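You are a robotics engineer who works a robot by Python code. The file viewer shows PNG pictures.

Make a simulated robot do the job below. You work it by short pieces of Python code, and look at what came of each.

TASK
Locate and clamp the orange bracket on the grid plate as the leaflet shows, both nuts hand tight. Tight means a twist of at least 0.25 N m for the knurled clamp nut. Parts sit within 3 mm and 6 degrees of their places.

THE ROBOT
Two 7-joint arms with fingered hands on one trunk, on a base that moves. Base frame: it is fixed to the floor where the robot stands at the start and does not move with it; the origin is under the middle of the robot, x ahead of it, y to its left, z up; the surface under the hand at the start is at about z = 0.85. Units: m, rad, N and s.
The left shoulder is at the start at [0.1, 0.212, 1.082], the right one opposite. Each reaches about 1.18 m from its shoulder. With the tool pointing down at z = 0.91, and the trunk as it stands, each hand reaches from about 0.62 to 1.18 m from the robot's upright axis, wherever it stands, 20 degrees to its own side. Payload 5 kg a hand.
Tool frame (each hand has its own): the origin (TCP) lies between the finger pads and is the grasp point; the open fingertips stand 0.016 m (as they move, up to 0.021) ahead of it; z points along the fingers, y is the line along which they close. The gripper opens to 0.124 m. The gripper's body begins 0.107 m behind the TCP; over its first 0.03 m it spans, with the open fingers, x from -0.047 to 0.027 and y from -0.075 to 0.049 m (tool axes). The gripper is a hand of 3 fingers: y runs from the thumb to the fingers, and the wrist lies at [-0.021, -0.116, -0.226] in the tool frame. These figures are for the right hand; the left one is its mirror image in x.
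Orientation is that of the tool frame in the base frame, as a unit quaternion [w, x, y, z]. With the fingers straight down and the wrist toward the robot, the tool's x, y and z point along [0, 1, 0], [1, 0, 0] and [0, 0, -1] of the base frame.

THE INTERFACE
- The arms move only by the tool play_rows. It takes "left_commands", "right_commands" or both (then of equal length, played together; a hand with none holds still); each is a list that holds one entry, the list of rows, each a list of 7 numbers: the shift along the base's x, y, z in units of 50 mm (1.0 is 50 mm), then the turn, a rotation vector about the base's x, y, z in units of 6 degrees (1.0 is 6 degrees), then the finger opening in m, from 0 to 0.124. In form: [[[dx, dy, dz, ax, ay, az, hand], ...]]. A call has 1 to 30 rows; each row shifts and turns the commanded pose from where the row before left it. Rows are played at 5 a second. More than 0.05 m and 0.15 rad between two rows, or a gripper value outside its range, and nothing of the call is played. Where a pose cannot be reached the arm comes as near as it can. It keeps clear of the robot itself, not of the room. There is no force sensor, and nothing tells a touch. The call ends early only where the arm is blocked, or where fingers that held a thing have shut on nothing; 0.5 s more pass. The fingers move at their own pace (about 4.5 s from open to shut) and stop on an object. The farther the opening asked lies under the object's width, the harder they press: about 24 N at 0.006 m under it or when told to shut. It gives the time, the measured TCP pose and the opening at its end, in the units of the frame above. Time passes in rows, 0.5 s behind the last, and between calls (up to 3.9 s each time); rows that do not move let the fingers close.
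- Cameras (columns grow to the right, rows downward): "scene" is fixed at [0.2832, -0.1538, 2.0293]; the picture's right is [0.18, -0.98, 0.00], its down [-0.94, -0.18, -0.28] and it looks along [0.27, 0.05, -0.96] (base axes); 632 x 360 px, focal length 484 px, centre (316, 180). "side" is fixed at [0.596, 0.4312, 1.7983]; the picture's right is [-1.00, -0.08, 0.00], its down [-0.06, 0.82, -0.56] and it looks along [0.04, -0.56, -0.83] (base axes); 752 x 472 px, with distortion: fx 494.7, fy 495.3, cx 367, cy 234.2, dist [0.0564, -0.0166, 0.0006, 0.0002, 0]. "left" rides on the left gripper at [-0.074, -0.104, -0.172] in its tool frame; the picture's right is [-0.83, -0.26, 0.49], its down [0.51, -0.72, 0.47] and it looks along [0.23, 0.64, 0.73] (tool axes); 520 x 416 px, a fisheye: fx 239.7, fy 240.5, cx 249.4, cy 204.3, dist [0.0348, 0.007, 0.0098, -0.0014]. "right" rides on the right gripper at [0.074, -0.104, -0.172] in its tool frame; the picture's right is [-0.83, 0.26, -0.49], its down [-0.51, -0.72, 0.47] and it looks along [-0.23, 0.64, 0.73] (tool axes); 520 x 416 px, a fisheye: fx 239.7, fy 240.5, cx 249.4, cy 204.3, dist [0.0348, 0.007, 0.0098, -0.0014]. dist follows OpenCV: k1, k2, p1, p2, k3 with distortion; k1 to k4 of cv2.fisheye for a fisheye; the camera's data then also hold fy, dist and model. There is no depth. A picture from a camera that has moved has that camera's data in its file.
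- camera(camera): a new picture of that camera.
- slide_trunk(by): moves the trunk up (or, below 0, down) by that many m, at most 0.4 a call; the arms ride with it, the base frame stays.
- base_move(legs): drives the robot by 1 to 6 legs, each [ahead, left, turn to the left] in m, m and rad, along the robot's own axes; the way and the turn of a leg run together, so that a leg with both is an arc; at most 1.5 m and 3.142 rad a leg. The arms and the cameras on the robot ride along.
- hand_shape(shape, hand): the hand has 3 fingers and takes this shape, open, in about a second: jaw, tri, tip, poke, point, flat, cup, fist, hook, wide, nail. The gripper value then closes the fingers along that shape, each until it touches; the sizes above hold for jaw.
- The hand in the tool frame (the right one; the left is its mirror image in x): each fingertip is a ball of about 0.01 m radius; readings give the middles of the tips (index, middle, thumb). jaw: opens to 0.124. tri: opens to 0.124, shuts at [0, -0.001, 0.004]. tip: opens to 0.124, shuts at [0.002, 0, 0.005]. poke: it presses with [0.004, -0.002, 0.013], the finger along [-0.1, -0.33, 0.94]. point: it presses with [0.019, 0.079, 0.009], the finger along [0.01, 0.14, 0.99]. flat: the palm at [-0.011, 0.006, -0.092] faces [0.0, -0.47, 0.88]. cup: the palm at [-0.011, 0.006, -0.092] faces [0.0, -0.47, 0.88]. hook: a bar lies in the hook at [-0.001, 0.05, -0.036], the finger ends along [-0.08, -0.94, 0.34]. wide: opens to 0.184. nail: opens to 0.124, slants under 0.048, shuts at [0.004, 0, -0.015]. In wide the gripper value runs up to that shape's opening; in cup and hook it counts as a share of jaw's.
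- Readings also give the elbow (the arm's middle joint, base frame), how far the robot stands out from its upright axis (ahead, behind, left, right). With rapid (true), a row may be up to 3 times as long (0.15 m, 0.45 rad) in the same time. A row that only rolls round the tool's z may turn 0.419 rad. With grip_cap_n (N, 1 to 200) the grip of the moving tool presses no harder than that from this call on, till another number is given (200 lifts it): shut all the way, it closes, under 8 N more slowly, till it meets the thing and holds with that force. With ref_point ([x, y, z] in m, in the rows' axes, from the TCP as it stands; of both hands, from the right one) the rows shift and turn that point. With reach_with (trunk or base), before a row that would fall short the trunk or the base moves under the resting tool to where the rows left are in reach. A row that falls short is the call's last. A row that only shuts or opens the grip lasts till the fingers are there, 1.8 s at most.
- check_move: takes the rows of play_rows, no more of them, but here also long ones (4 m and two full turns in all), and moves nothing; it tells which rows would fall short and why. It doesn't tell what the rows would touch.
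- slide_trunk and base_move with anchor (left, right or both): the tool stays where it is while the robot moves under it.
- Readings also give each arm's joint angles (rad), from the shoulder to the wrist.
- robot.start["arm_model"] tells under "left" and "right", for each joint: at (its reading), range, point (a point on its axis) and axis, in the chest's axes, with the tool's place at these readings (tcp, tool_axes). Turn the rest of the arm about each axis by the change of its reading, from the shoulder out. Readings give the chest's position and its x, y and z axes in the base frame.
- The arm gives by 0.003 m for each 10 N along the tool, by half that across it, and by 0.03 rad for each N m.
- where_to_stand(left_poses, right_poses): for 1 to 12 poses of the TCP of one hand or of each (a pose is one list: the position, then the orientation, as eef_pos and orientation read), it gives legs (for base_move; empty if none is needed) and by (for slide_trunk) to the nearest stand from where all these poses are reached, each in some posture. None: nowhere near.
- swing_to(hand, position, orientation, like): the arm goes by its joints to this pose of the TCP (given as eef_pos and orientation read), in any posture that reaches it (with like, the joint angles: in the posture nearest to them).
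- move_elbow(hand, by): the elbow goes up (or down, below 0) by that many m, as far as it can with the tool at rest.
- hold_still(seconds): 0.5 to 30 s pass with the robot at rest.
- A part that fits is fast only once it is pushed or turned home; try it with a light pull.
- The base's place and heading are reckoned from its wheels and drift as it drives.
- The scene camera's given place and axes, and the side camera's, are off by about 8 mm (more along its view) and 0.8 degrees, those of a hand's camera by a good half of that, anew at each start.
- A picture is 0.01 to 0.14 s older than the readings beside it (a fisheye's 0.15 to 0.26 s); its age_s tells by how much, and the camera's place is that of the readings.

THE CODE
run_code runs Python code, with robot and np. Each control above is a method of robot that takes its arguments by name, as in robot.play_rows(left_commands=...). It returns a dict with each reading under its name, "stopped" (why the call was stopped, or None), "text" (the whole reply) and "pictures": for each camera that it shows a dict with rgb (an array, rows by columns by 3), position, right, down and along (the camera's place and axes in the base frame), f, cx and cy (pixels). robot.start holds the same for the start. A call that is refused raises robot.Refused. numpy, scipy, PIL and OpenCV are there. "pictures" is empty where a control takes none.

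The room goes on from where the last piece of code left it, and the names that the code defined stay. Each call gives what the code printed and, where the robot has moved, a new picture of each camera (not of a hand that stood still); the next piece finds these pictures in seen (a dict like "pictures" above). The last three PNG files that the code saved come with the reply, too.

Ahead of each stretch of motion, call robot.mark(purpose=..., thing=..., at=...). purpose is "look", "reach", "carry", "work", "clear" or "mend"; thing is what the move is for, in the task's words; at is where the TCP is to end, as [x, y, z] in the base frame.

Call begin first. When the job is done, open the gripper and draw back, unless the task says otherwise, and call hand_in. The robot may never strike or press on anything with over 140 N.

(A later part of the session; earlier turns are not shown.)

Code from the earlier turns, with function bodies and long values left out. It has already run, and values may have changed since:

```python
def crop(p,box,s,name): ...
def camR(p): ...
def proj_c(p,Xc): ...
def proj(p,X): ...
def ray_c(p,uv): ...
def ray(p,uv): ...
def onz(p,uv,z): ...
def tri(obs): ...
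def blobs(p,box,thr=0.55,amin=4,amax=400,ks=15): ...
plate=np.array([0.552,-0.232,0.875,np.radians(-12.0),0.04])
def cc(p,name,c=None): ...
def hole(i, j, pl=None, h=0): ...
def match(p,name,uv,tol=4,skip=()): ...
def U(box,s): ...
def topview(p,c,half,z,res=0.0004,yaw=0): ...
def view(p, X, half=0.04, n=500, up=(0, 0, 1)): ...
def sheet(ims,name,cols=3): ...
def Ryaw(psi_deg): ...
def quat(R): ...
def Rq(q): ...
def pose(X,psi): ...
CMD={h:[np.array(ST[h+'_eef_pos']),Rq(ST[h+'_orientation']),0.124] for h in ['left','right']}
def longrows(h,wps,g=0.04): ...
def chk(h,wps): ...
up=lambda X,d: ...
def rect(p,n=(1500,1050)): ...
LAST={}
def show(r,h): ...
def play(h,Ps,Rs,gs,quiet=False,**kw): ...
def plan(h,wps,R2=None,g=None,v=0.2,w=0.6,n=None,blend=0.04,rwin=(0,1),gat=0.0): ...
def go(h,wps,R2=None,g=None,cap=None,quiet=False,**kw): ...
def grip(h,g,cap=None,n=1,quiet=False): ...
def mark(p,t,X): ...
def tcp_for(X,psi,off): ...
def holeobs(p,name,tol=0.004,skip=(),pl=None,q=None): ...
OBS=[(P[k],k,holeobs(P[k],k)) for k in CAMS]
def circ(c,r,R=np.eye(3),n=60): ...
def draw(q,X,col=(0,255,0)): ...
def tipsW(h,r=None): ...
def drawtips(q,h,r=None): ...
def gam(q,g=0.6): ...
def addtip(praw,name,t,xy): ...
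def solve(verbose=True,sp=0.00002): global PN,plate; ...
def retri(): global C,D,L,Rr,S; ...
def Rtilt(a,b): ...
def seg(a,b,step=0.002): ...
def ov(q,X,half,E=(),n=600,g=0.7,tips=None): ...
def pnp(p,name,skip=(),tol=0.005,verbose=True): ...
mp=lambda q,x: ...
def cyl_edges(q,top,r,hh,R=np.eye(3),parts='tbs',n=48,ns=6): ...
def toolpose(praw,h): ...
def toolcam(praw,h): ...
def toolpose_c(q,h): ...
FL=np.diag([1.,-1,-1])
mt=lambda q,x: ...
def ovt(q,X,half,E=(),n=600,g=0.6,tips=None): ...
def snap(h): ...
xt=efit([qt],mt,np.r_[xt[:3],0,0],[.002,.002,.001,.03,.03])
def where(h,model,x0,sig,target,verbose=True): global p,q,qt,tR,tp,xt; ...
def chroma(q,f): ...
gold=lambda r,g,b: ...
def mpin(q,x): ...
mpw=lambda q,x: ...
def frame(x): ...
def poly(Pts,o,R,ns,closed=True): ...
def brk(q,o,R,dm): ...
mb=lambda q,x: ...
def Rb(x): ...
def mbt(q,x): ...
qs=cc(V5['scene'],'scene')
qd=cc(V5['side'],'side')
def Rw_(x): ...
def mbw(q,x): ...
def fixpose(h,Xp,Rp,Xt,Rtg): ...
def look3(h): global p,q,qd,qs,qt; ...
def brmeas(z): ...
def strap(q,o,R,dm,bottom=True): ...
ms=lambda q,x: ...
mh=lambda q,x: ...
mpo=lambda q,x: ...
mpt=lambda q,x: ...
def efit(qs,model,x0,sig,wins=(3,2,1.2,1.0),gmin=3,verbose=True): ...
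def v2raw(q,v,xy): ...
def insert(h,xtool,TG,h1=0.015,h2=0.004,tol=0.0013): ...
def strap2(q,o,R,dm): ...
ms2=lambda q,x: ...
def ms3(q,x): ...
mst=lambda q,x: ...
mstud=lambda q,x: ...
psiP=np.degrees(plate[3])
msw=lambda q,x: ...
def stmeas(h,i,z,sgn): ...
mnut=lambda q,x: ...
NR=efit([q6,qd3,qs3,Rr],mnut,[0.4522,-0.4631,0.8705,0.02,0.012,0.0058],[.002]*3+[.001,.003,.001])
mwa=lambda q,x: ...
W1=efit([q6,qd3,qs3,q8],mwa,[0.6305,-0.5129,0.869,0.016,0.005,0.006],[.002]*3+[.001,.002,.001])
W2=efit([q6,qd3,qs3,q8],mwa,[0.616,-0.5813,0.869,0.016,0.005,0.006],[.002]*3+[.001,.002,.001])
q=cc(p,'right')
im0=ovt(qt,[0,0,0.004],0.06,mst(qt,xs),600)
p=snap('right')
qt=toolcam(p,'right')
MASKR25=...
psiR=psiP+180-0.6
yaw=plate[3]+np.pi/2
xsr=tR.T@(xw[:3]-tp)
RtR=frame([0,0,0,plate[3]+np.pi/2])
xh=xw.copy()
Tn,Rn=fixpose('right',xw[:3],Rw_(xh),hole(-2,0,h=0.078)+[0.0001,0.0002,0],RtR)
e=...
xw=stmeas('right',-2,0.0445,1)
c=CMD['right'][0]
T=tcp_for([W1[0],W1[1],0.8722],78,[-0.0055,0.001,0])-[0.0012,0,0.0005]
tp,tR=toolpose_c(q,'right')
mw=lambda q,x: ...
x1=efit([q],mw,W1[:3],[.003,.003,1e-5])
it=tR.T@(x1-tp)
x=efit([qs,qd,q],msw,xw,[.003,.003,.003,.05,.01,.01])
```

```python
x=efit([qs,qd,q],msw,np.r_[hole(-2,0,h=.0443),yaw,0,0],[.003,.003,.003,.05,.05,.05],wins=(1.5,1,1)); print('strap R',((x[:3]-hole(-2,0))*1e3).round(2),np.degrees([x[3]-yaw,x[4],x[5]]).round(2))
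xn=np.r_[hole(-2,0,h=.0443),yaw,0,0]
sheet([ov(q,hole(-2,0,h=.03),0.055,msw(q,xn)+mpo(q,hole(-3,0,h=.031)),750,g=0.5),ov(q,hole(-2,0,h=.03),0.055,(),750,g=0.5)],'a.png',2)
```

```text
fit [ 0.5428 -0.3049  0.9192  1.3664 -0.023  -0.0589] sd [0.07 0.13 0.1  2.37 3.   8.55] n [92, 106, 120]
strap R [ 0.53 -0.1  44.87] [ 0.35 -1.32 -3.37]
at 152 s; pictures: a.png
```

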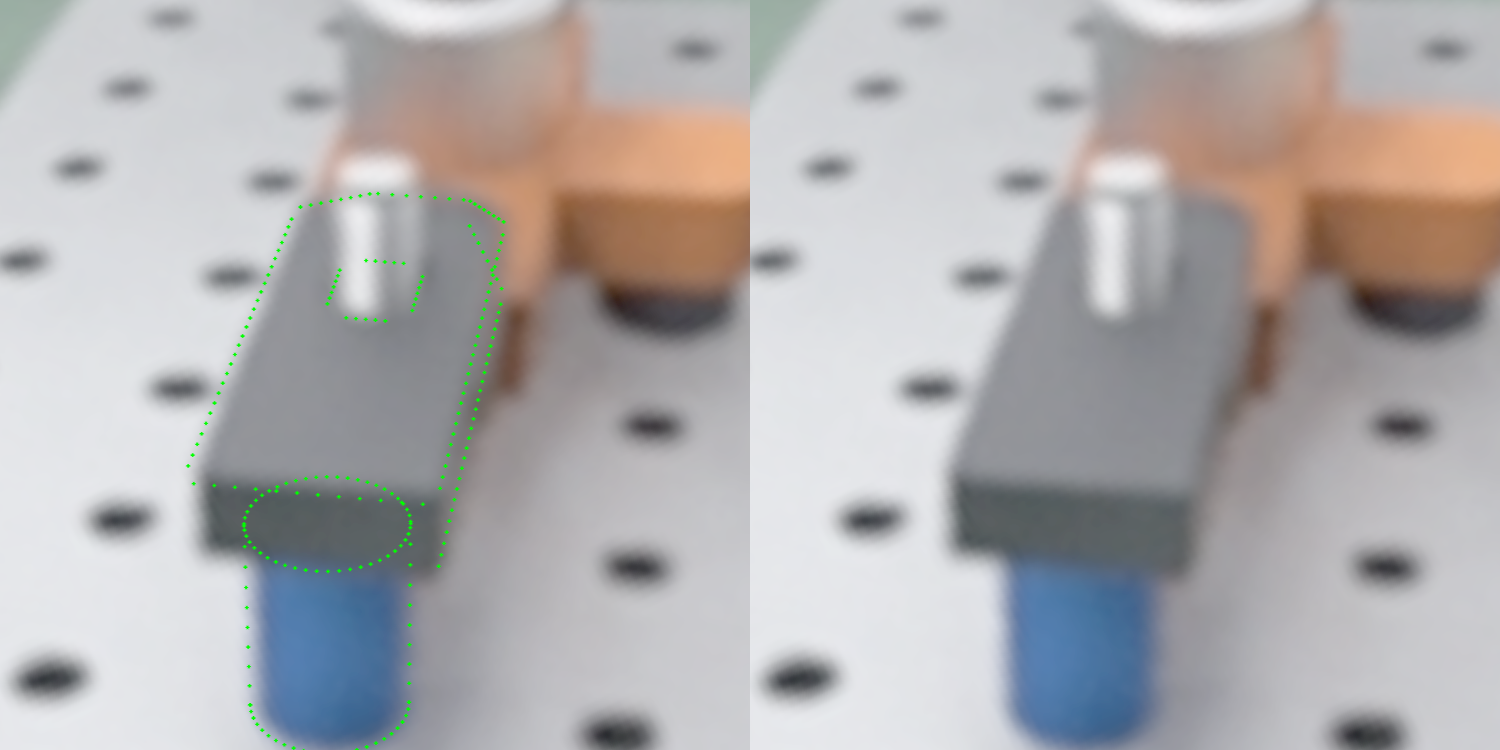

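```python
R=CMD['right'][1]; T=CMD['right'][0]+R@[it[0]+0.0055,it[1]-0.0008,0]; T[2]=0.8715
r=go('right',[up(T,0.022),T],n=5,blend=0.008)
mwt=lambda q,x: cyl_edges(q,x[:3],0.0161,0.006,Rtilt(x[3],x[4])@FL,parts='t')+cyl_edges(q,x[:3],0.006,0,Rtilt(x[3],x[4])@FL,parts='f',n=20)
d=where('right',mwt,[-0.0055,0.001,0.0023,0,0],[.002,.002,.0003,.003,.003],W1[:3]); im0=ovt(qt,[-0.005,0,0.003],0.04,mwt(qt,xt),500)
assert np.hypot(xt[0]+0.0055,xt[1]-0.001)<0.0025
r=grip('right',0.015,cap=10,n=2)
MASK={'right':MASKR25}
d=where('right',mwt,xt,[.002,.002,.0003,.01,.01],W1[:3]); im1=ovt(qt,[-0.005,0,0.003],0.04,mwt(qt,xt),500)
mark('carry','washer',hole(2,0,h=0.06))
r=go('right',[up(T,0.025)],n=4)
d=where('right',mwt,xt,[.002,.002,.0005,.05,.05],W1[:3])
sheet([im0,im1,ovt(qt,[-0.005,0,0.003],0.04,mwt(qt,xt),500)],'a.png',3)
```

```text
t 153.0 right pos [ 0.6235 -0.5125  0.8722] err mm [0.24 0.55 0.7 ] rot err deg [0.01 0.11 0.18] open 0.0457 stopped None
   tips [[0.0091, 0.0315, 0.0056], [-0.0149, 0.0332, 0.005], [0.0002, -0.035, 0.0032]] q [2.344, 1.475, -1.691, 1.679, 2.19, -1.344, -1.225]
fit [-0.0068  0.0018  0.0021 -0.0019 -0.0001] sd [0.14 0.19 0.29 2.93 2.96] n [49]
pnp right 5 [ 1.09  0.11 -1.18  0.24 -0.03  1.39] res 0.11
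tcp-cmd mm [ 0.63 -0.49 -0.37] rot [0.06 0.19 0.01] part-target mm [ 0.41 -0.87 -0.75]
t 154.6 right pos [ 0.6235 -0.5124  0.8723] err mm [0.24 0.65 0.8 ] rot err deg [0.01 0.11 0.18] open 0.0256 stopped None
   tips [[0.0083, 0.0183, 0.0035], [-0.0151, 0.022, 0.0052], [0.0002, -0.0216, 0.004]] q [2.344, 1.475, -1.691, 1.679, 2.19, -1.344, -1.225]
fit [-0.0071  0.0013  0.0021 -0.0011  0.0032] sd [0.16 0.22 0.29 8.61 9.28] n [29]
pnp right 6 [ 0.95  0.14 -0.87  0.22  0.08  1.08] res 0.07
tcp-cmd mm [ 0.7  -0.24 -0.54] rot [0.06 0.16 0.02] part-target mm [ 0.67 -1.19 -0.99]
t 155.8 right pos [ 0.6248 -0.5124  0.8976] err mm [1.54 0.65 1.1 ] rot err deg [0.01 0.11 0.29] open 0.0253 stopped None
   tips [[0.0083, 0.0183, 0.0035], [-0.0146, 0.0223, 0.0054], [0.0002, -0.0216, 0.004]] q [2.438, 1.47, -1.744, 1.674, 2.199, -1.377, -1.203]
fit [-0.0069  0.0006  0.0023  0.0209  0.0639] sd [ 0.26  0.34  0.49 19.27 22.69] n [31]
pnp right 6 [ 0.64  0.78  1.47 -2.79  1.32  1.33] res 0.12
tcp-cmd mm [ 1.67 -0.55 -1.06] rot [-0.2   0.14  0.02] part-target mm [ 1.23 -2.1  23.3 ]
at 156 s; pictures: scene, right, side, a.png
```

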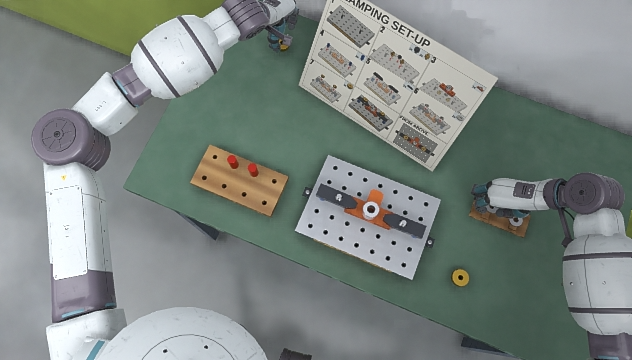

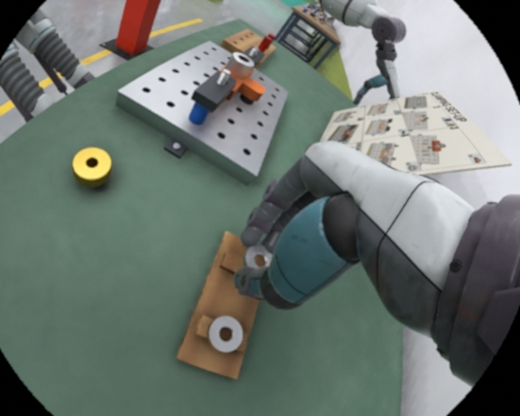

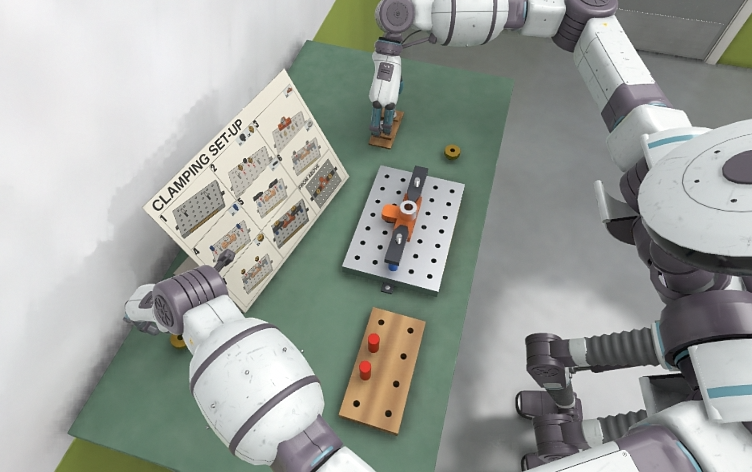

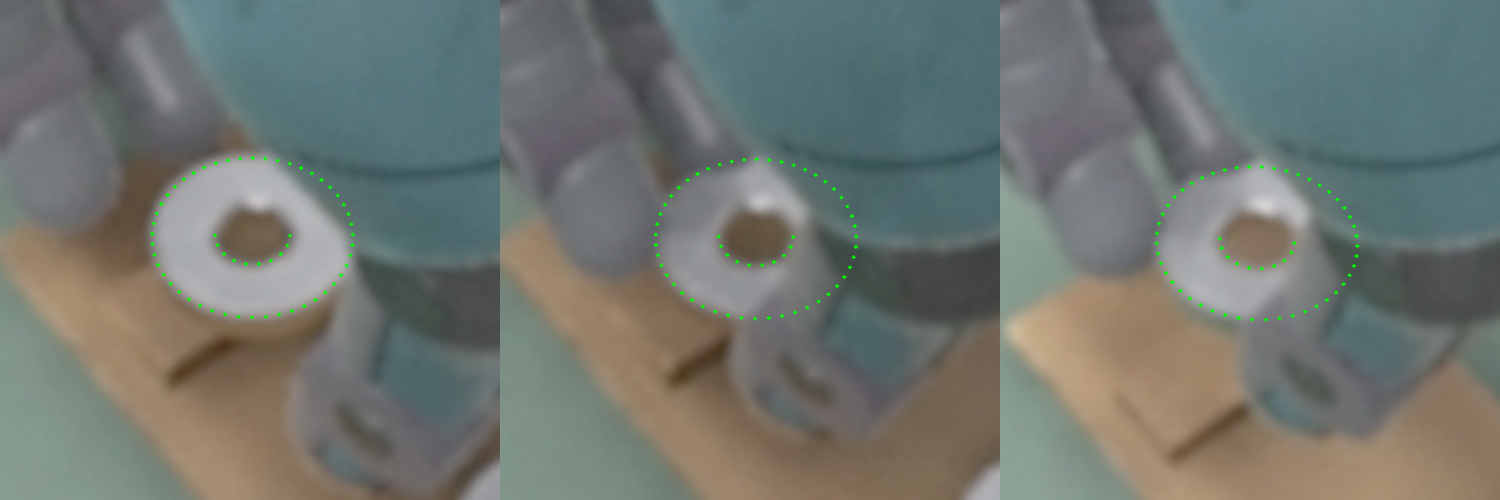

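```python
xwa=xt.copy()
c=CMD['right'][0]
T=tcp_for(hole(2,0,h=0.076),20,xwa[:3])-[0.0012,0,0]
r=go('right',[[c[0]-0.01,c[1]+0.02,0.98],[T[0],T[1],0.98],T],20,v=0.24,blend=0.035,rwin=(0.15,0.9))
def mww(q,x):
    R=Rtilt(x[3],x[4])
    return cyl_edges(q,x[:3],0.0161,0.006,R,parts='t')+cyl_edges(q,x[:3],0.006,0,R,parts='f',n=20)
def wmeas(h,i,xin,model=mww):
    global tp,tR
    look3(h); tp,tR=toolpose_c(q,h); X=tp+tR@xin[:3]
    x=efit([q,qd],model,np.r_[X,0,0],[.002,.002,.002,.06,.06],wins=(2,1.2,1),verbose=False)
    print('by tool',((X-hole(i,0))*1e3).round(2),'fit',((x[:3]-hole(i,0))*1e3).round(2),np.degrees(x[3:]).round(1),'in tool',tR.T@(x[:3]-tp),'tcp-cmd',((tp-CMD[h][0])*1e3).round(2)); return x
xw=wmeas('right',2,xwa)
sheet([ov(qq,xw[:3],0.04,mww(qq,xw),600) for qq in (q,qd)]+[ov(qq,xw[:3],0.04,(),600) for qq in (q,qd)],'a.png',2)
```

```text
t 159.3 right pos [ 0.5731 -0.1427  0.9532] err mm [ 1.51 -0.61  0.55] rot err deg [-0.2  -0.28  0.11] open 0.0237 stopped None
   tips [[0.0098, 0.0169, 0.0039], [-0.0146, 0.0223, 0.0054], [-0.0003, -0.0224, 0.0027]] q [2.587, 1.101, -1.717, 2.445, 1.267, -1.227, 1.08]
pnp right 11 [ 0.05  1.76  0.37 -0.12  1.11  0.05] res 0.16
by tool [ 0.59 -1.19 74.43] fit [-0.33 -1.63 76.04] [ 0.5 -1.1] in tool [-0.007  -0.0004  0.0007] tcp-cmd [ 1.78 -1.19 -1.59]
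at 159 s; pictures: scene, right, side, a.png
```

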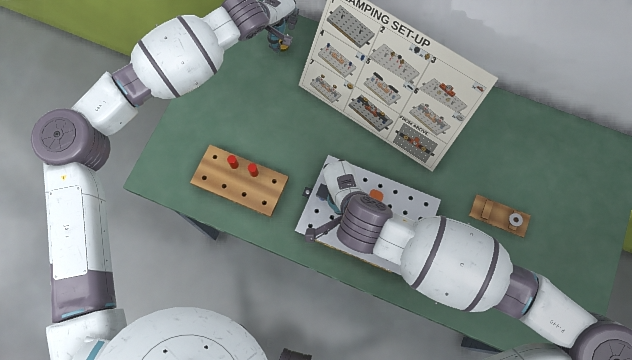

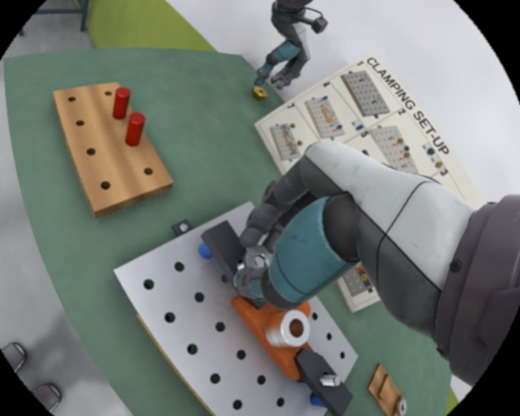

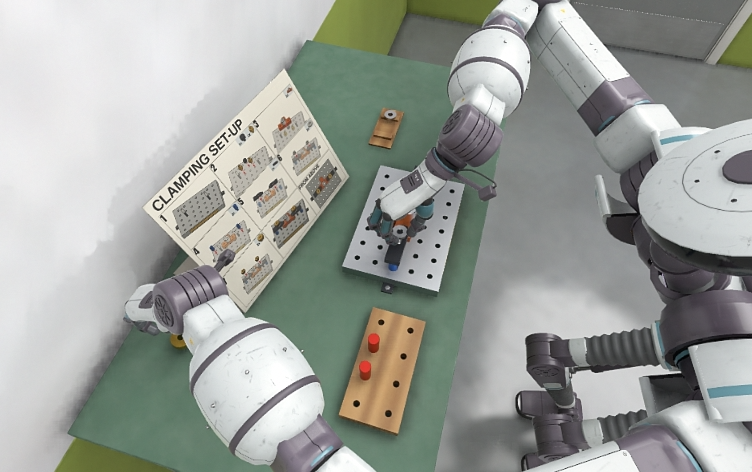

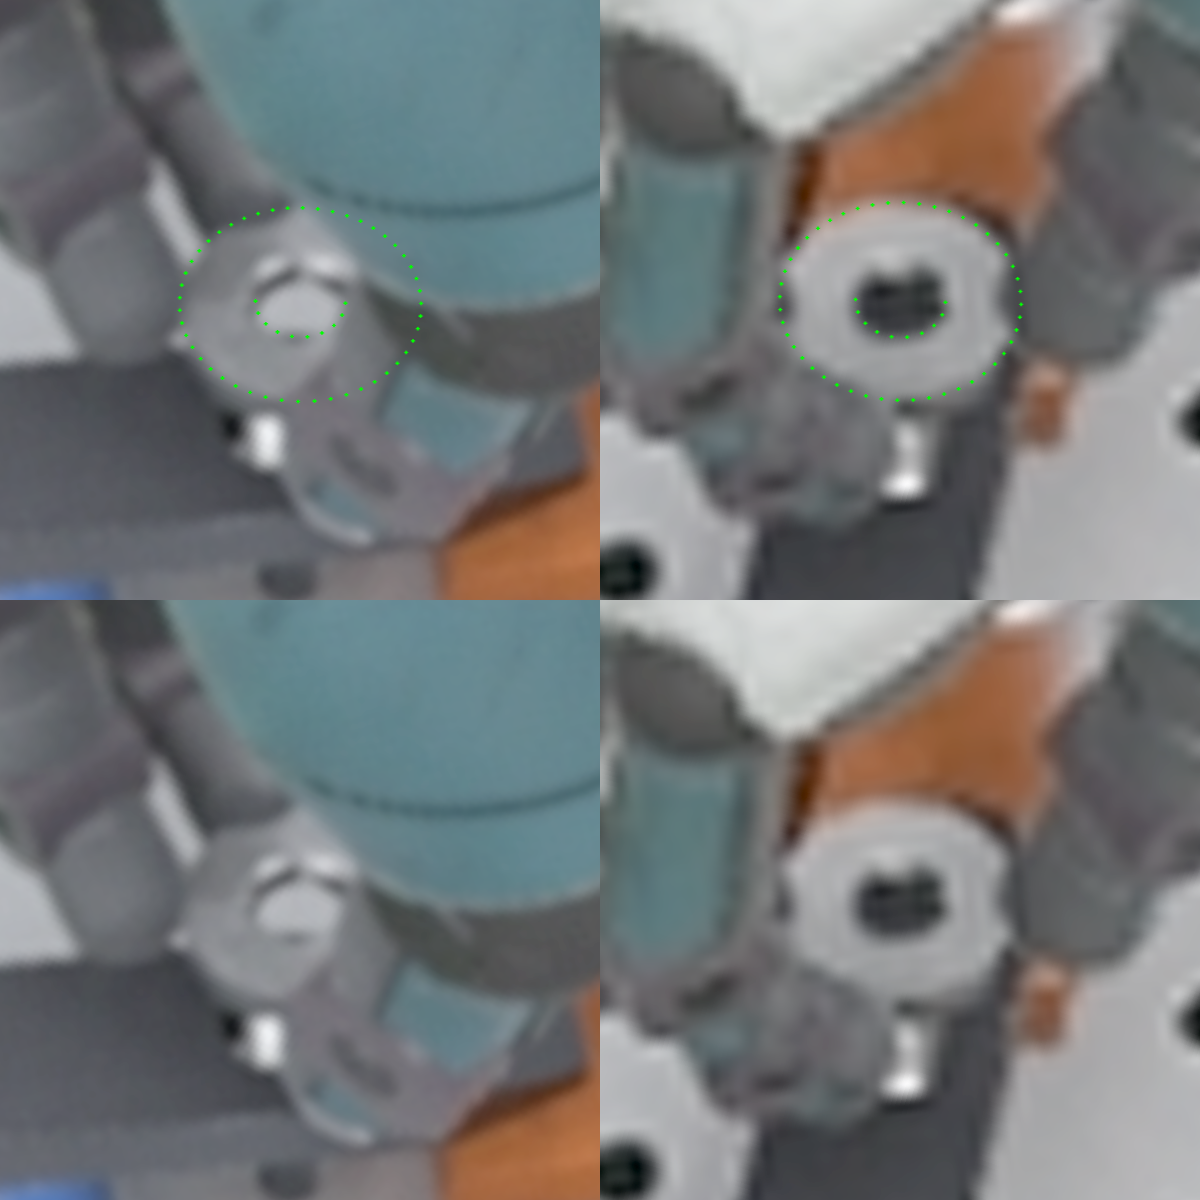

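```python
xwa=tR.T@(xw[:3]-tp)
STUD={2:hole(2,0)+[0.0002,0,0],-2:hole(-2,0)+[0.0001,0.0002,0]}
def thread(h,i,xin,xw,z1,z2,model=mww):
    r=go(h,[CMD[h][0]+up(STUD[i],z1)-xw[:3]],n=3)
    xw=wmeas(h,i,xin,model); e=xw[:3]-STUD[i]
    if np.hypot(e[0],e[1])<0.0012:
        c2=CMD[h][0]-[0.6*e[0],0.6*e[1],0]; dz=e[2]-z2
        r=play(h,[up(c2,-dz*f) for f in (0.1,0.4,0.75,1)],[CMD[h][1]]*4,[CMD[h][2]]*4)
        xw=wmeas(h,i,xin,model)
    return xw
xw=thread('right',2,xwa,xw,0.0715,0.0605)
sheet([ov(qq,xw[:3],0.04,mww(qq,xw),600) for qq in (q,qd)],'a.png',2)
```

```text
t 160.2 right pos [ 0.5722 -0.142   0.9484] err mm [ 0.09 -1.55  0.28] rot err deg [-0.2  -0.28  0.11] open 0.0242 stopped None
   tips [[0.0098, 0.0169, 0.0039], [-0.0146, 0.0223, 0.0054], [-0.0003, -0.0224, 0.0027]] q [2.578, 1.1, -1.719, 2.447, 1.253, -1.223, 1.086]
pnp right 11 [-0.16  0.76  0.94  0.39  0.3   1.11] res 0.18
by tool [ 0.04 -0.61 72.08] fit [ 0.19 -0.49 71.78] [ 2.1 -0.2] in tool [-0.0069 -0.0002  0.001 ] tcp-cmd [ 1.62 -1.81 -1.01]
t 161.5 right pos [ 0.5731 -0.1409  0.9374] err mm [ 0.98 -0.74  0.56] rot err deg [-0.2  -0.28  0.11] open 0.0249 stopped None
   tips [[0.0098, 0.0169, 0.0039], [-0.0159, 0.022, 0.0053], [-0.0003, -0.0224, 0.0027]] q [2.557, 1.098, -1.728, 2.452, 1.222, -1.216, 1.098]
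pnp right 11 [-0.19  0.46 -0.26 -0.44  0.76  1.05] res 0.16
by tool [ 0.51  0.48 61.12] fit [ 0.99  0.7  60.78] [-0.1  2. ] in tool [-0.0069  0.0002  0.0011] tcp-cmd [ 2.09 -1.01 -0.69]
at 161 s; pictures: scene, right, side, a.png
```

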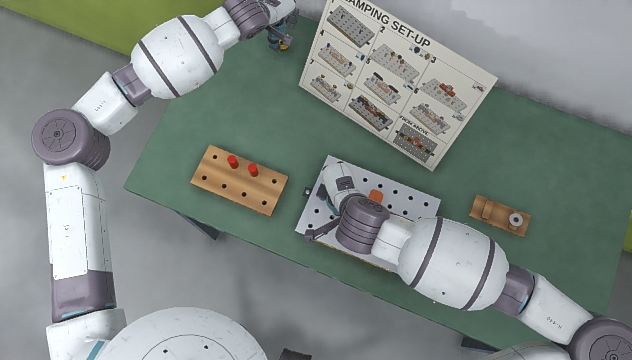

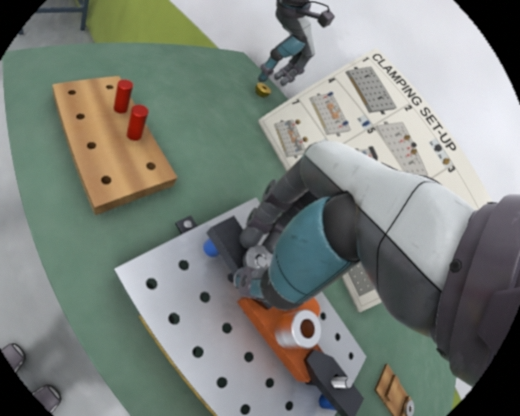

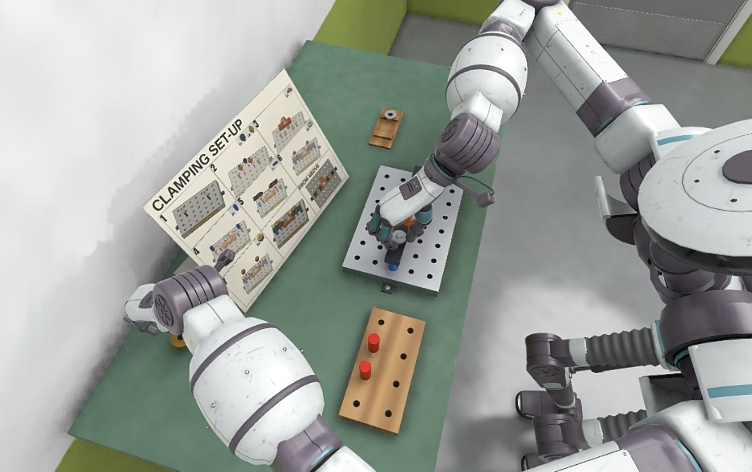

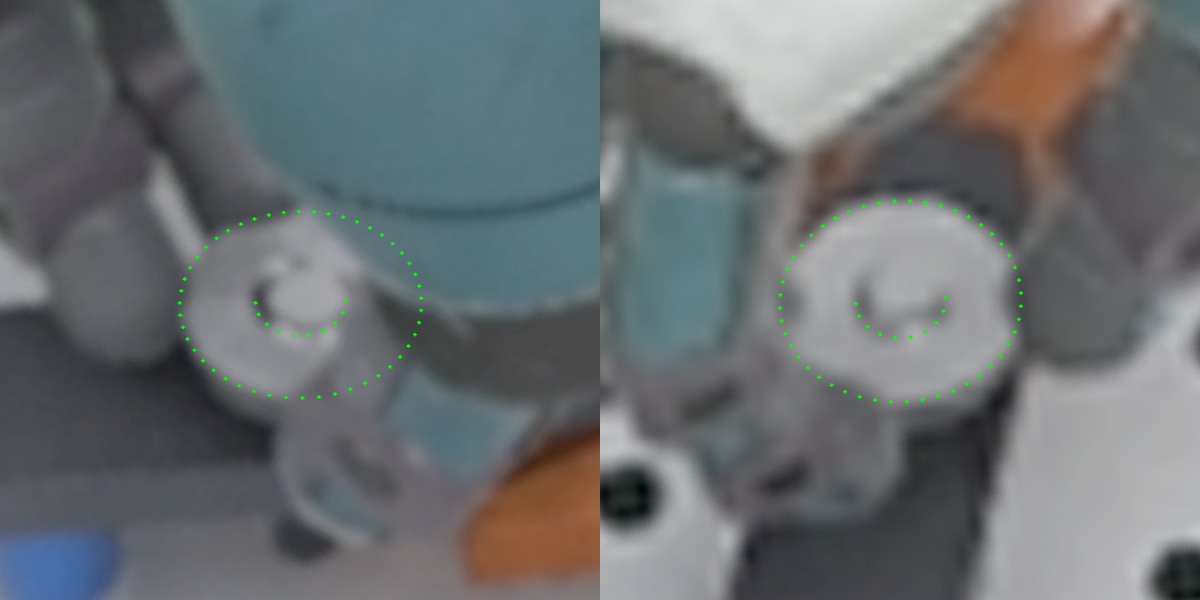

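```python
c=CMD['right'][0]-[0.0004,0.0004,0.002]; R=CMD['right'][1]
mark('clear','washer',up(c,0.04))
r=play('right',[c,c,c,up(c,0.002)],[R]*4,[0.015,0.044,0.044,0.044])
T=tcp_for([W2[0],W2[1],0.8722],78,[-0.006,0.001,0])-[0.0008,0.0003,0.0005]
mark('reach','washer',T)
r=go('right',[[c[0],c[1],0.98],[T[0],T[1],0.97],up(T,0.03)],78,0.044,v=0.28,blend=0.03,rwin=(0.15,0.9))
MASK={}
look3('right'); tp,tR=toolpose_c(q,'right')
x1=efit([q],mw,W2[:3],[.003,.003,1e-5]); it=tR.T@(x1-tp); print('in tool',it,'tcp-cmd',tp-CMD['right'][0])
mw2=lambda q,x: cyl_edges(q,x[:3],0.0161,0,parts='t')
x=efit([qs,qd],mw2,hole(2,0,h=.0505),[.002,.002,.004]); print('washer L',((x[:3]-hole(2,0))*1e3).round(2))
sheet([ov(q,x1,0.05,mw(q,x1),500),ov(qd,x,0.05,mw2(qd,x),500),ov(q,x,0.06,mw2(q,x),500)],'a.png',3)
```

```text
t 163.6 right pos [ 0.5731 -0.1408  0.9373] err mm [ 1.38 -0.24  0.46] rot err deg [-0.19  0.13  0.04] open 0.0453 stopped None
   tips [[0.0081, 0.0332, 0.0049], [-0.0162, 0.0312, 0.0048], [-0.0001, -0.0334, 0.0029]] q [2.555, 1.096, -1.726, 2.449, 1.23, -1.218, 1.094]
t 167.2 right pos [ 0.6118 -0.5811  0.9026] err mm [ 2.63 -0.37  0.9 ] rot err deg [ 0.1  -0.13 -0.4 ] open 0.0446 stopped None
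   tips [[0.0092, 0.0318, 0.0047], [-0.0162, 0.0312, 0.0048], [-0.0001, -0.0334, 0.0029]] q [2.45, 1.506, -1.735, 1.564, 2.21, -1.473, -1.307]
few holes 0
fit [ 0.6151 -0.5833  0.8698] sd [0.1  0.12 0.01] n [50]
in tool [-0.0046 -0.0017  0.0327] tcp-cmd [0.0018 0.     0.0008]
fit [ 0.5751 -0.1486  0.9261] sd [0.13 0.17 0.33] n [47, 48]
washer L [-0.68 -0.29 51.77]
at 167 s; pictures: scene, right, side, a.png
```

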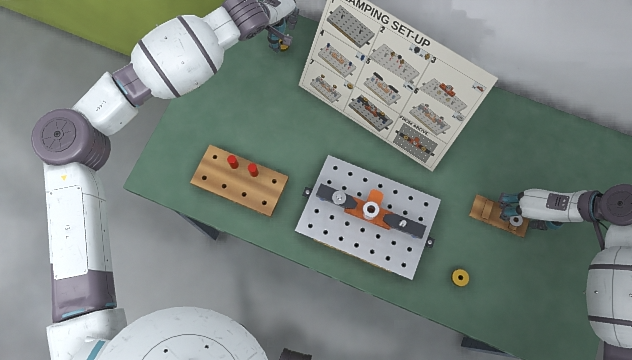

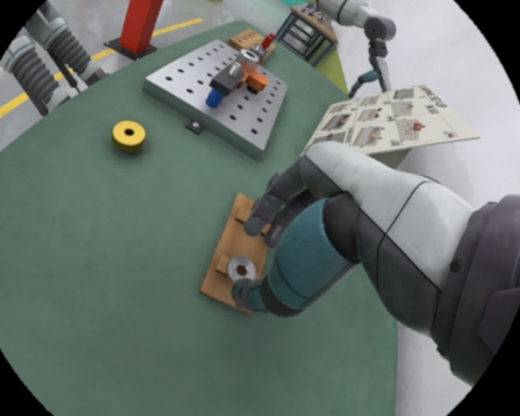

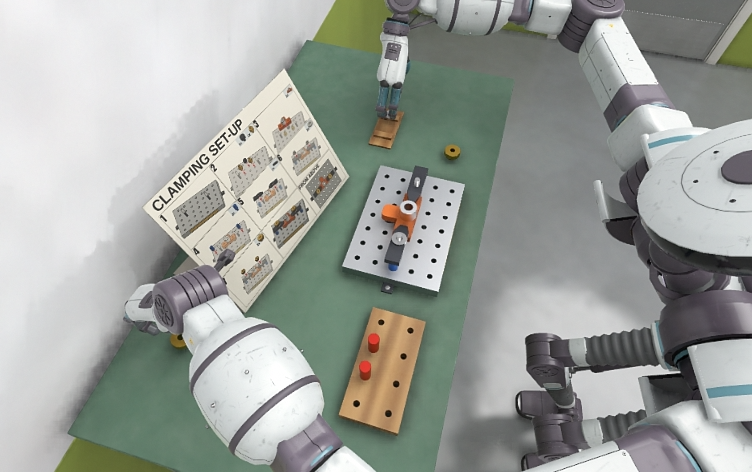

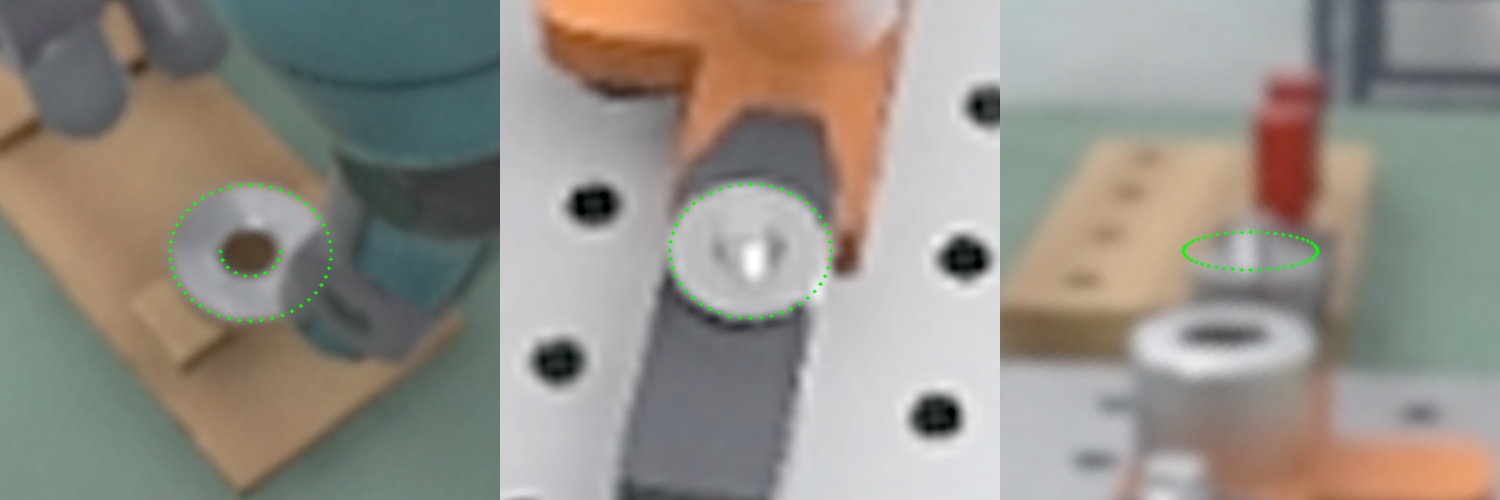

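```python
R=CMD['right'][1]; T=CMD['right'][0]+R@[it[0]+0.0055,it[1]-0.0000,0]; T[2]=0.8718
r=go('right',[up(T,0.02),T],n=5,blend=0.008)
d=where('right',mwt,[-0.006,0.001,0.0023,0,0],[.002,.002,.0003,.003,.003],W2[:3]); im0=ovt(qt,[-0.005,0,0.003],0.04,mwt(qt,xt),600)
assert np.hypot(xt[0]+0.0062,xt[1]-0.001)<0.0022
r=grip('right',0.015,cap=10,n=2)
assert 0.02<LAST['right_opening']<0.029
MASK={'right':MASKR25}
mark('carry','washer',hole(-2,0,h=0.06))
r=go('right',[up(T,0.022)],n=3)
d=where('right',mwt,xt,[.002,.002,.0005,.05,.05],W2[:3]); im1=ovt(qt,[-0.005,0,0.003],0.04,mwt(qt,xt),600)
assert LAST['right_opening']>0.02 and np.abs(xt[3:]).max()<0.15
xwa=xt[:3]+[0,-0.0008,-0.0013]
c=CMD['right'][0]
T=tcp_for(hole(-2,0,h=0.076),30,xwa[:3])-[0.0017,-0.001,-0.001]
r=go('right',[[c[0]-0.01,c[1]+0.02,0.972],[T[0],T[1],0.972],T],30,v=0.24,blend=0.03,rwin=(0.15,0.9))
xw=wmeas('right',-2,xwa)
sheet([im0,im1]+[ov(qq,xw[:3],0.04,mww(qq,xw),600) for qq in (q,qd)],'a.png',2)
```

```text
t 168.4 right pos [ 0.6085 -0.5815  0.8716] err mm [ 0.56  0.66 -0.2 ] rot err deg [ 0.1  -0.13 -0.4 ] open 0.0446 stopped None
   tips [[0.0092, 0.0318, 0.0047], [-0.0162, 0.0312, 0.0048], [-0.0001, -0.0334, 0.0029]] q [2.402, 1.515, -1.747, 1.567, 2.21, -1.428, -1.344]
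fit [-0.0055  0.0011  0.0023 -0.0007 -0.0001] sd [0.14 0.18 0.28 2.85 2.92] n [51]
few holes 0
tcp-cmd mm [-0.82  0.46 -0.85] rot [ 0.01 -0.03 -0.28] part-target mm [-3.33 -1.1  -1.1 ]
t 170.0 right pos [ 0.6083 -0.5821  0.8717] err mm [ 0.36  0.06 -0.1 ] rot err deg [ 0.09 -0.24 -0.4 ] open 0.0223 stopped None
   tips [[0.0084, 0.0168, 0.0031], [-0.016, 0.0212, 0.0055], [0.0, -0.023, 0.0031]] q [2.402, 1.515, -1.745, 1.569, 2.21, -1.428, -1.344]
t 171.0 right pos [ 0.608  -0.5818  0.8949] err mm [0.06 0.36 1.1 ] rot err deg [ 0.09 -0.24 -0.4 ] open 0.022 stopped None
   tips [[0.0078, 0.017, 0.0037], [-0.016, 0.0212, 0.0055], [-0.0004, -0.023, 0.0042]] q [2.416, 1.513, -1.714, 1.567, 2.206, -1.463, -1.316]
fit [-0.0064 -0.0002  0.0024  0.003   0.0729] sd [ 0.25  0.32  0.49 18.82 20.07] n [31]
few holes 0
tcp-cmd mm [0.81 1.45 0.11] rot [ 0.   -0.   -0.41] part-target mm [-1.11 -1.55 21.73]
t 173.9 right pos [ 0.54   -0.2981  0.9537] err mm [ 1.73 -0.32  1.27] rot err deg [ 0.11  0.2  -0.1 ] open 0.0202 stopped None
   tips [[0.0087, 0.017, 0.0054], [-0.016, 0.0212, 0.0055], [-0.0004, -0.023, 0.0042]] q [2.354, 1.538, -1.447, 2.409, 1.543, -1.148, 0.398]
pnp right 17 [-0.75  1.13  1.9  -0.86  1.96  0.19] res 0.16
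by tool [-0.26  0.14 76.61] fit [-0.47  0.68 76.43] [-0.8  2.6] in tool [-0.0058 -0.0009  0.0013] tcp-cmd [ 1.46 -0.85 -0.39]
at 174 s; pictures: scene, right, side, a.png
```

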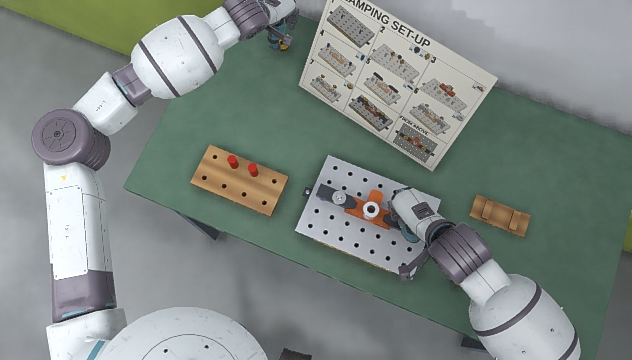

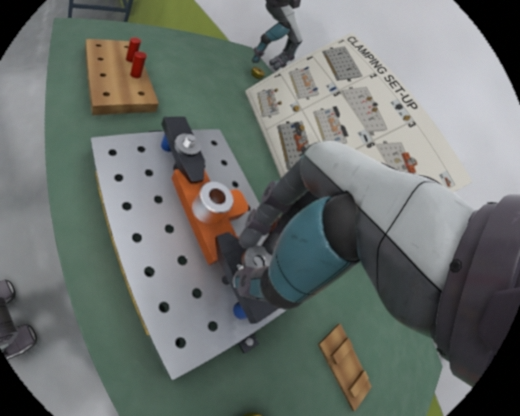

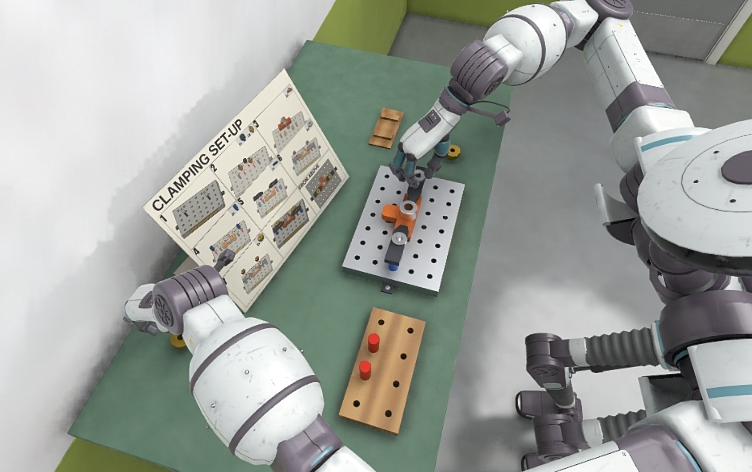

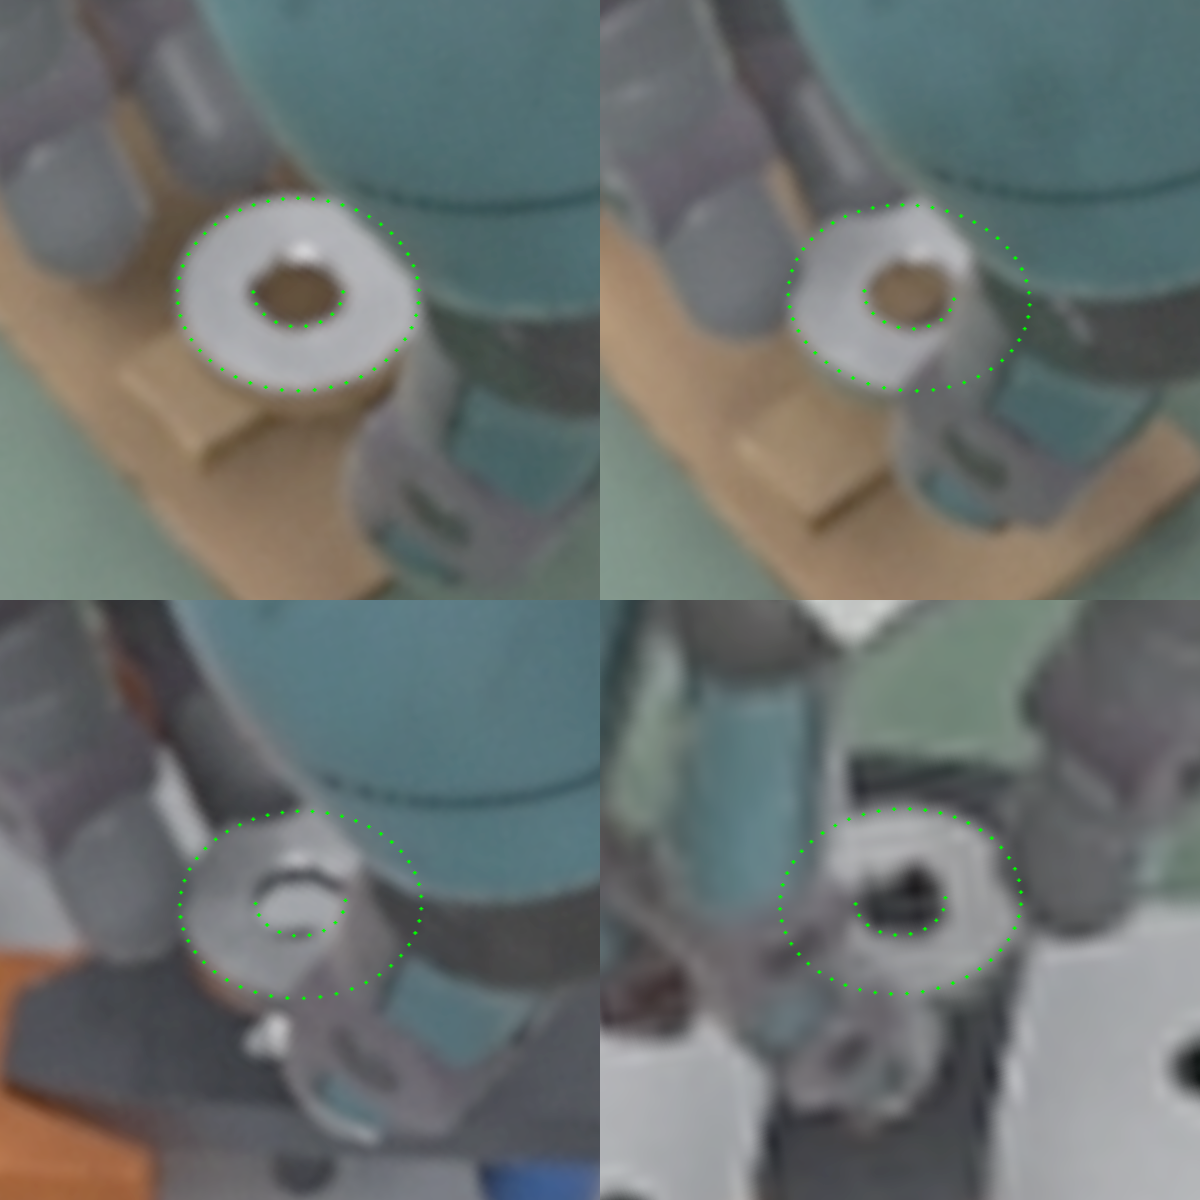

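```python
OBS.append((p,'right',q['m']))
xwa=tR.T@(xw[:3]-tp)
xw=thread('right',-2,xwa,xw,0.0715,0.060)
sheet([ov(qq,xw[:3],0.04,mww(qq,xw),600) for qq in (q,qd)],'a.png',2)
```

```text
t 174.8 right pos [ 0.5389 -0.2986  0.9476] err mm [ 0.06 -0.34  0.1 ] rot err deg [ 0.11  0.2  -0.1 ] open 0.0208 stopped None
   tips [[0.0087, 0.017, 0.0054], [-0.016, 0.0212, 0.0055], [0.0, -0.0233, 0.0027]] q [2.346, 1.541, -1.452, 2.41, 1.532, -1.14, 0.396]
pnp right 16 [ 0.56  0.34 -0.01  0.57  0.02  0.73] res 0.14
by tool [-0.28 -0.52 72.32] fit [ 0.38 -0.61 70.91] [-0.3  3.5] in tool [-0.0062 -0.0003  0.0027] tcp-cmd [ 1.07 -1.57  0.44]
t 176.0 right pos [ 0.5387 -0.2974  0.9368] err mm [0.03 0.38 0.22] rot err deg [ 0.11  0.2  -0.1 ] open 0.0208 stopped None
   tips [[0.0089, 0.0161, 0.0057], [-0.016, 0.0212, 0.0055], [0.0, -0.0233, 0.0027]] q [2.325, 1.545, -1.461, 2.417, 1.508, -1.119, 0.4]
pnp right 15 [ 0.12  0.94  0.56  0.59  0.43 -1.2 ] res 0.14
by tool [-0.45  0.79 61.13] fit [-0.38  0.63 60.3 ] [0.2 4. ] in tool [-0.006  -0.0009  0.0021] tcp-cmd [ 1.07 -0.75  0.17]
at 176 s; pictures: scene, right, side, a.png
```

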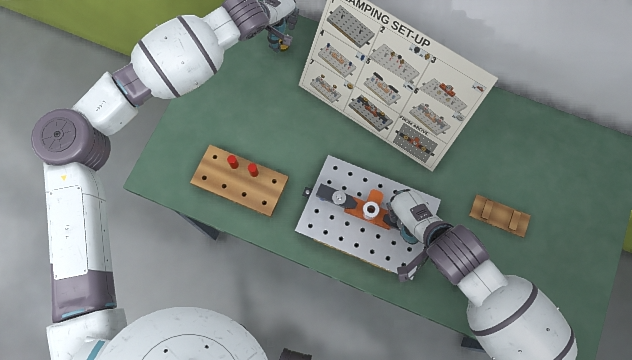

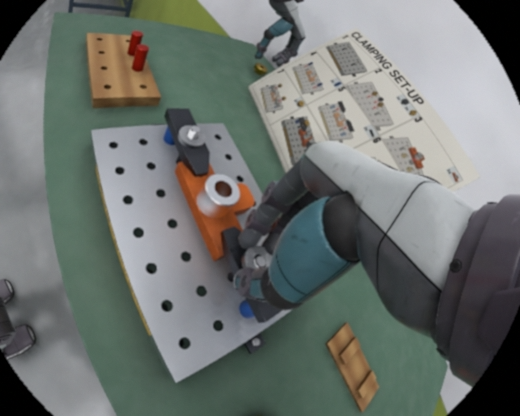

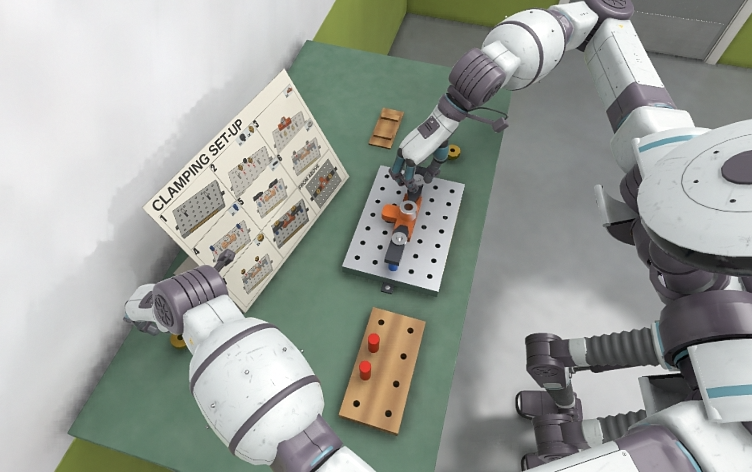

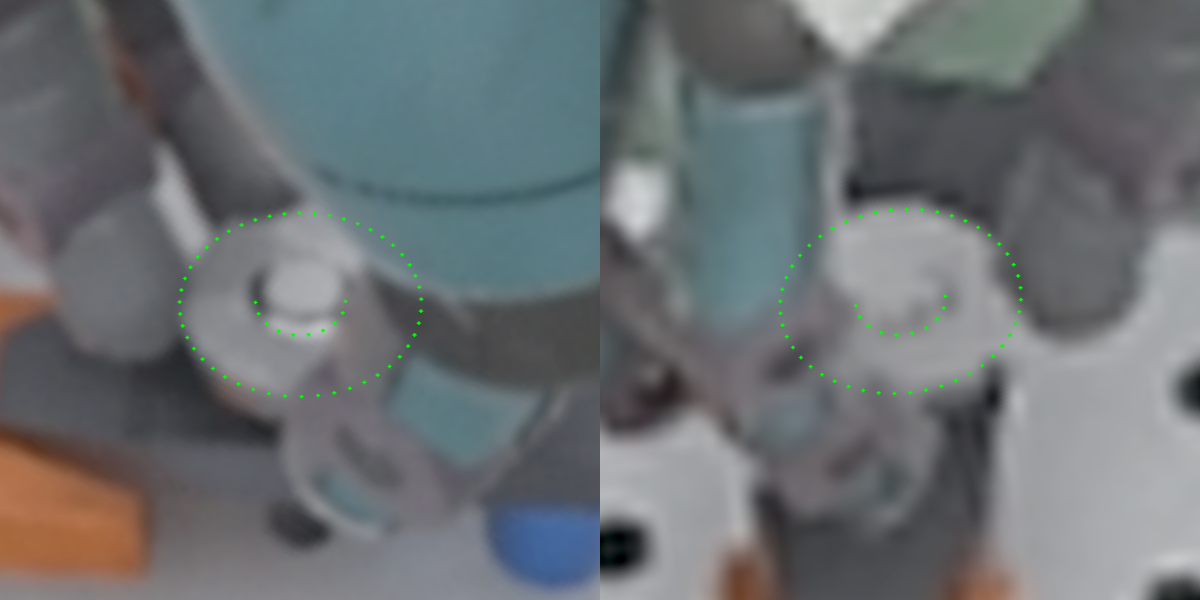

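```python
c=CMD['right'][0]-[-0.0002,0.0003,0.0012]; R=CMD['right'][1]
mark('clear','washer',up(c,0.04))
r=play('right',[c,c,c,up(c,0.002)],[R]*4,[0.015,0.042,0.042,0.042])
T=tcp_for([NR[0],NR[1],0.8700],75,[-0.006,0.001,0])-[0.0012,0.0,0.0005]
mark('reach','knurled clamp nut',T)
r=go('right',[[c[0],c[1],0.975],[T[0],T[1],0.96],up(T,0.032)],75,0.052,v=0.24,blend=0.025,rwin=(0.15,0.9))
MASK={}
look3('right'); tp,tR=toolpose_c(q,'right')
mn=lambda q,x: cyl_edges(q,x[:3],0.0192,0,parts='t')+cyl_edges(q,x[:3],0.0059,0,parts='t',n=32)
x1=efit([q],mn,NR[:3],[.003,.003,1e-5]); it=tR.T@(x1-tp); print('in tool',it,'tcp-cmd',tp-CMD['right'][0])
x=efit([qs,qd],mw2,hole(-2,0,h=.0505),[.002,.002,.004]); print('washer R',((x[:3]-hole(-2,0))*1e3).round(2))
sheet([ov(q,x1,0.05,mn(q,x1),500),ov(qd,x,0.05,mw2(qd,x),500),ov(q,x,0.05,mw2(q,x),500)],'a.png',3)
```

```text
t 178.1 right pos [ 0.5405 -0.2974  0.9389] err mm [1.63 0.68 1.52] rot err deg [ 0.11  0.2  -0.1 ] open 0.0437 stopped None
   tips [[0.0092, 0.0308, 0.005], [-0.0154, 0.0303, 0.0055], [-0.0004, -0.032, 0.0031]] q [2.323, 1.545, -1.459, 2.417, 1.51, -1.121, 0.401]
t 180.7 right pos [ 0.4436 -0.4631  0.9036] err mm [-1.39 -0.5   2.1 ] rot err deg [ 0.    0.   -0.06] open 0.0512 stopped None
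   tips [[0.0087, 0.0346, 0.0051], [-0.0146, 0.0358, 0.0047], [0.0001, -0.0373, 0.0027]] q [2.347, 1.84, -1.574, 2.154, 2.155, -1.349, -1.019]
few holes 1
fit [ 0.4501 -0.4647  0.8703] sd [0.08 0.08 0.01] n [69]
in tool [-0.0061  0.0003  0.0319] tcp-cmd [-0.0009 -0.0007  0.0007]
fit [ 0.5415 -0.3046  0.9262] sd [0.14 0.2  0.33] n [46, 47]
washer R [-0.85  0.2  51.84]
at 181 s; pictures: scene, right, side, a.png
```

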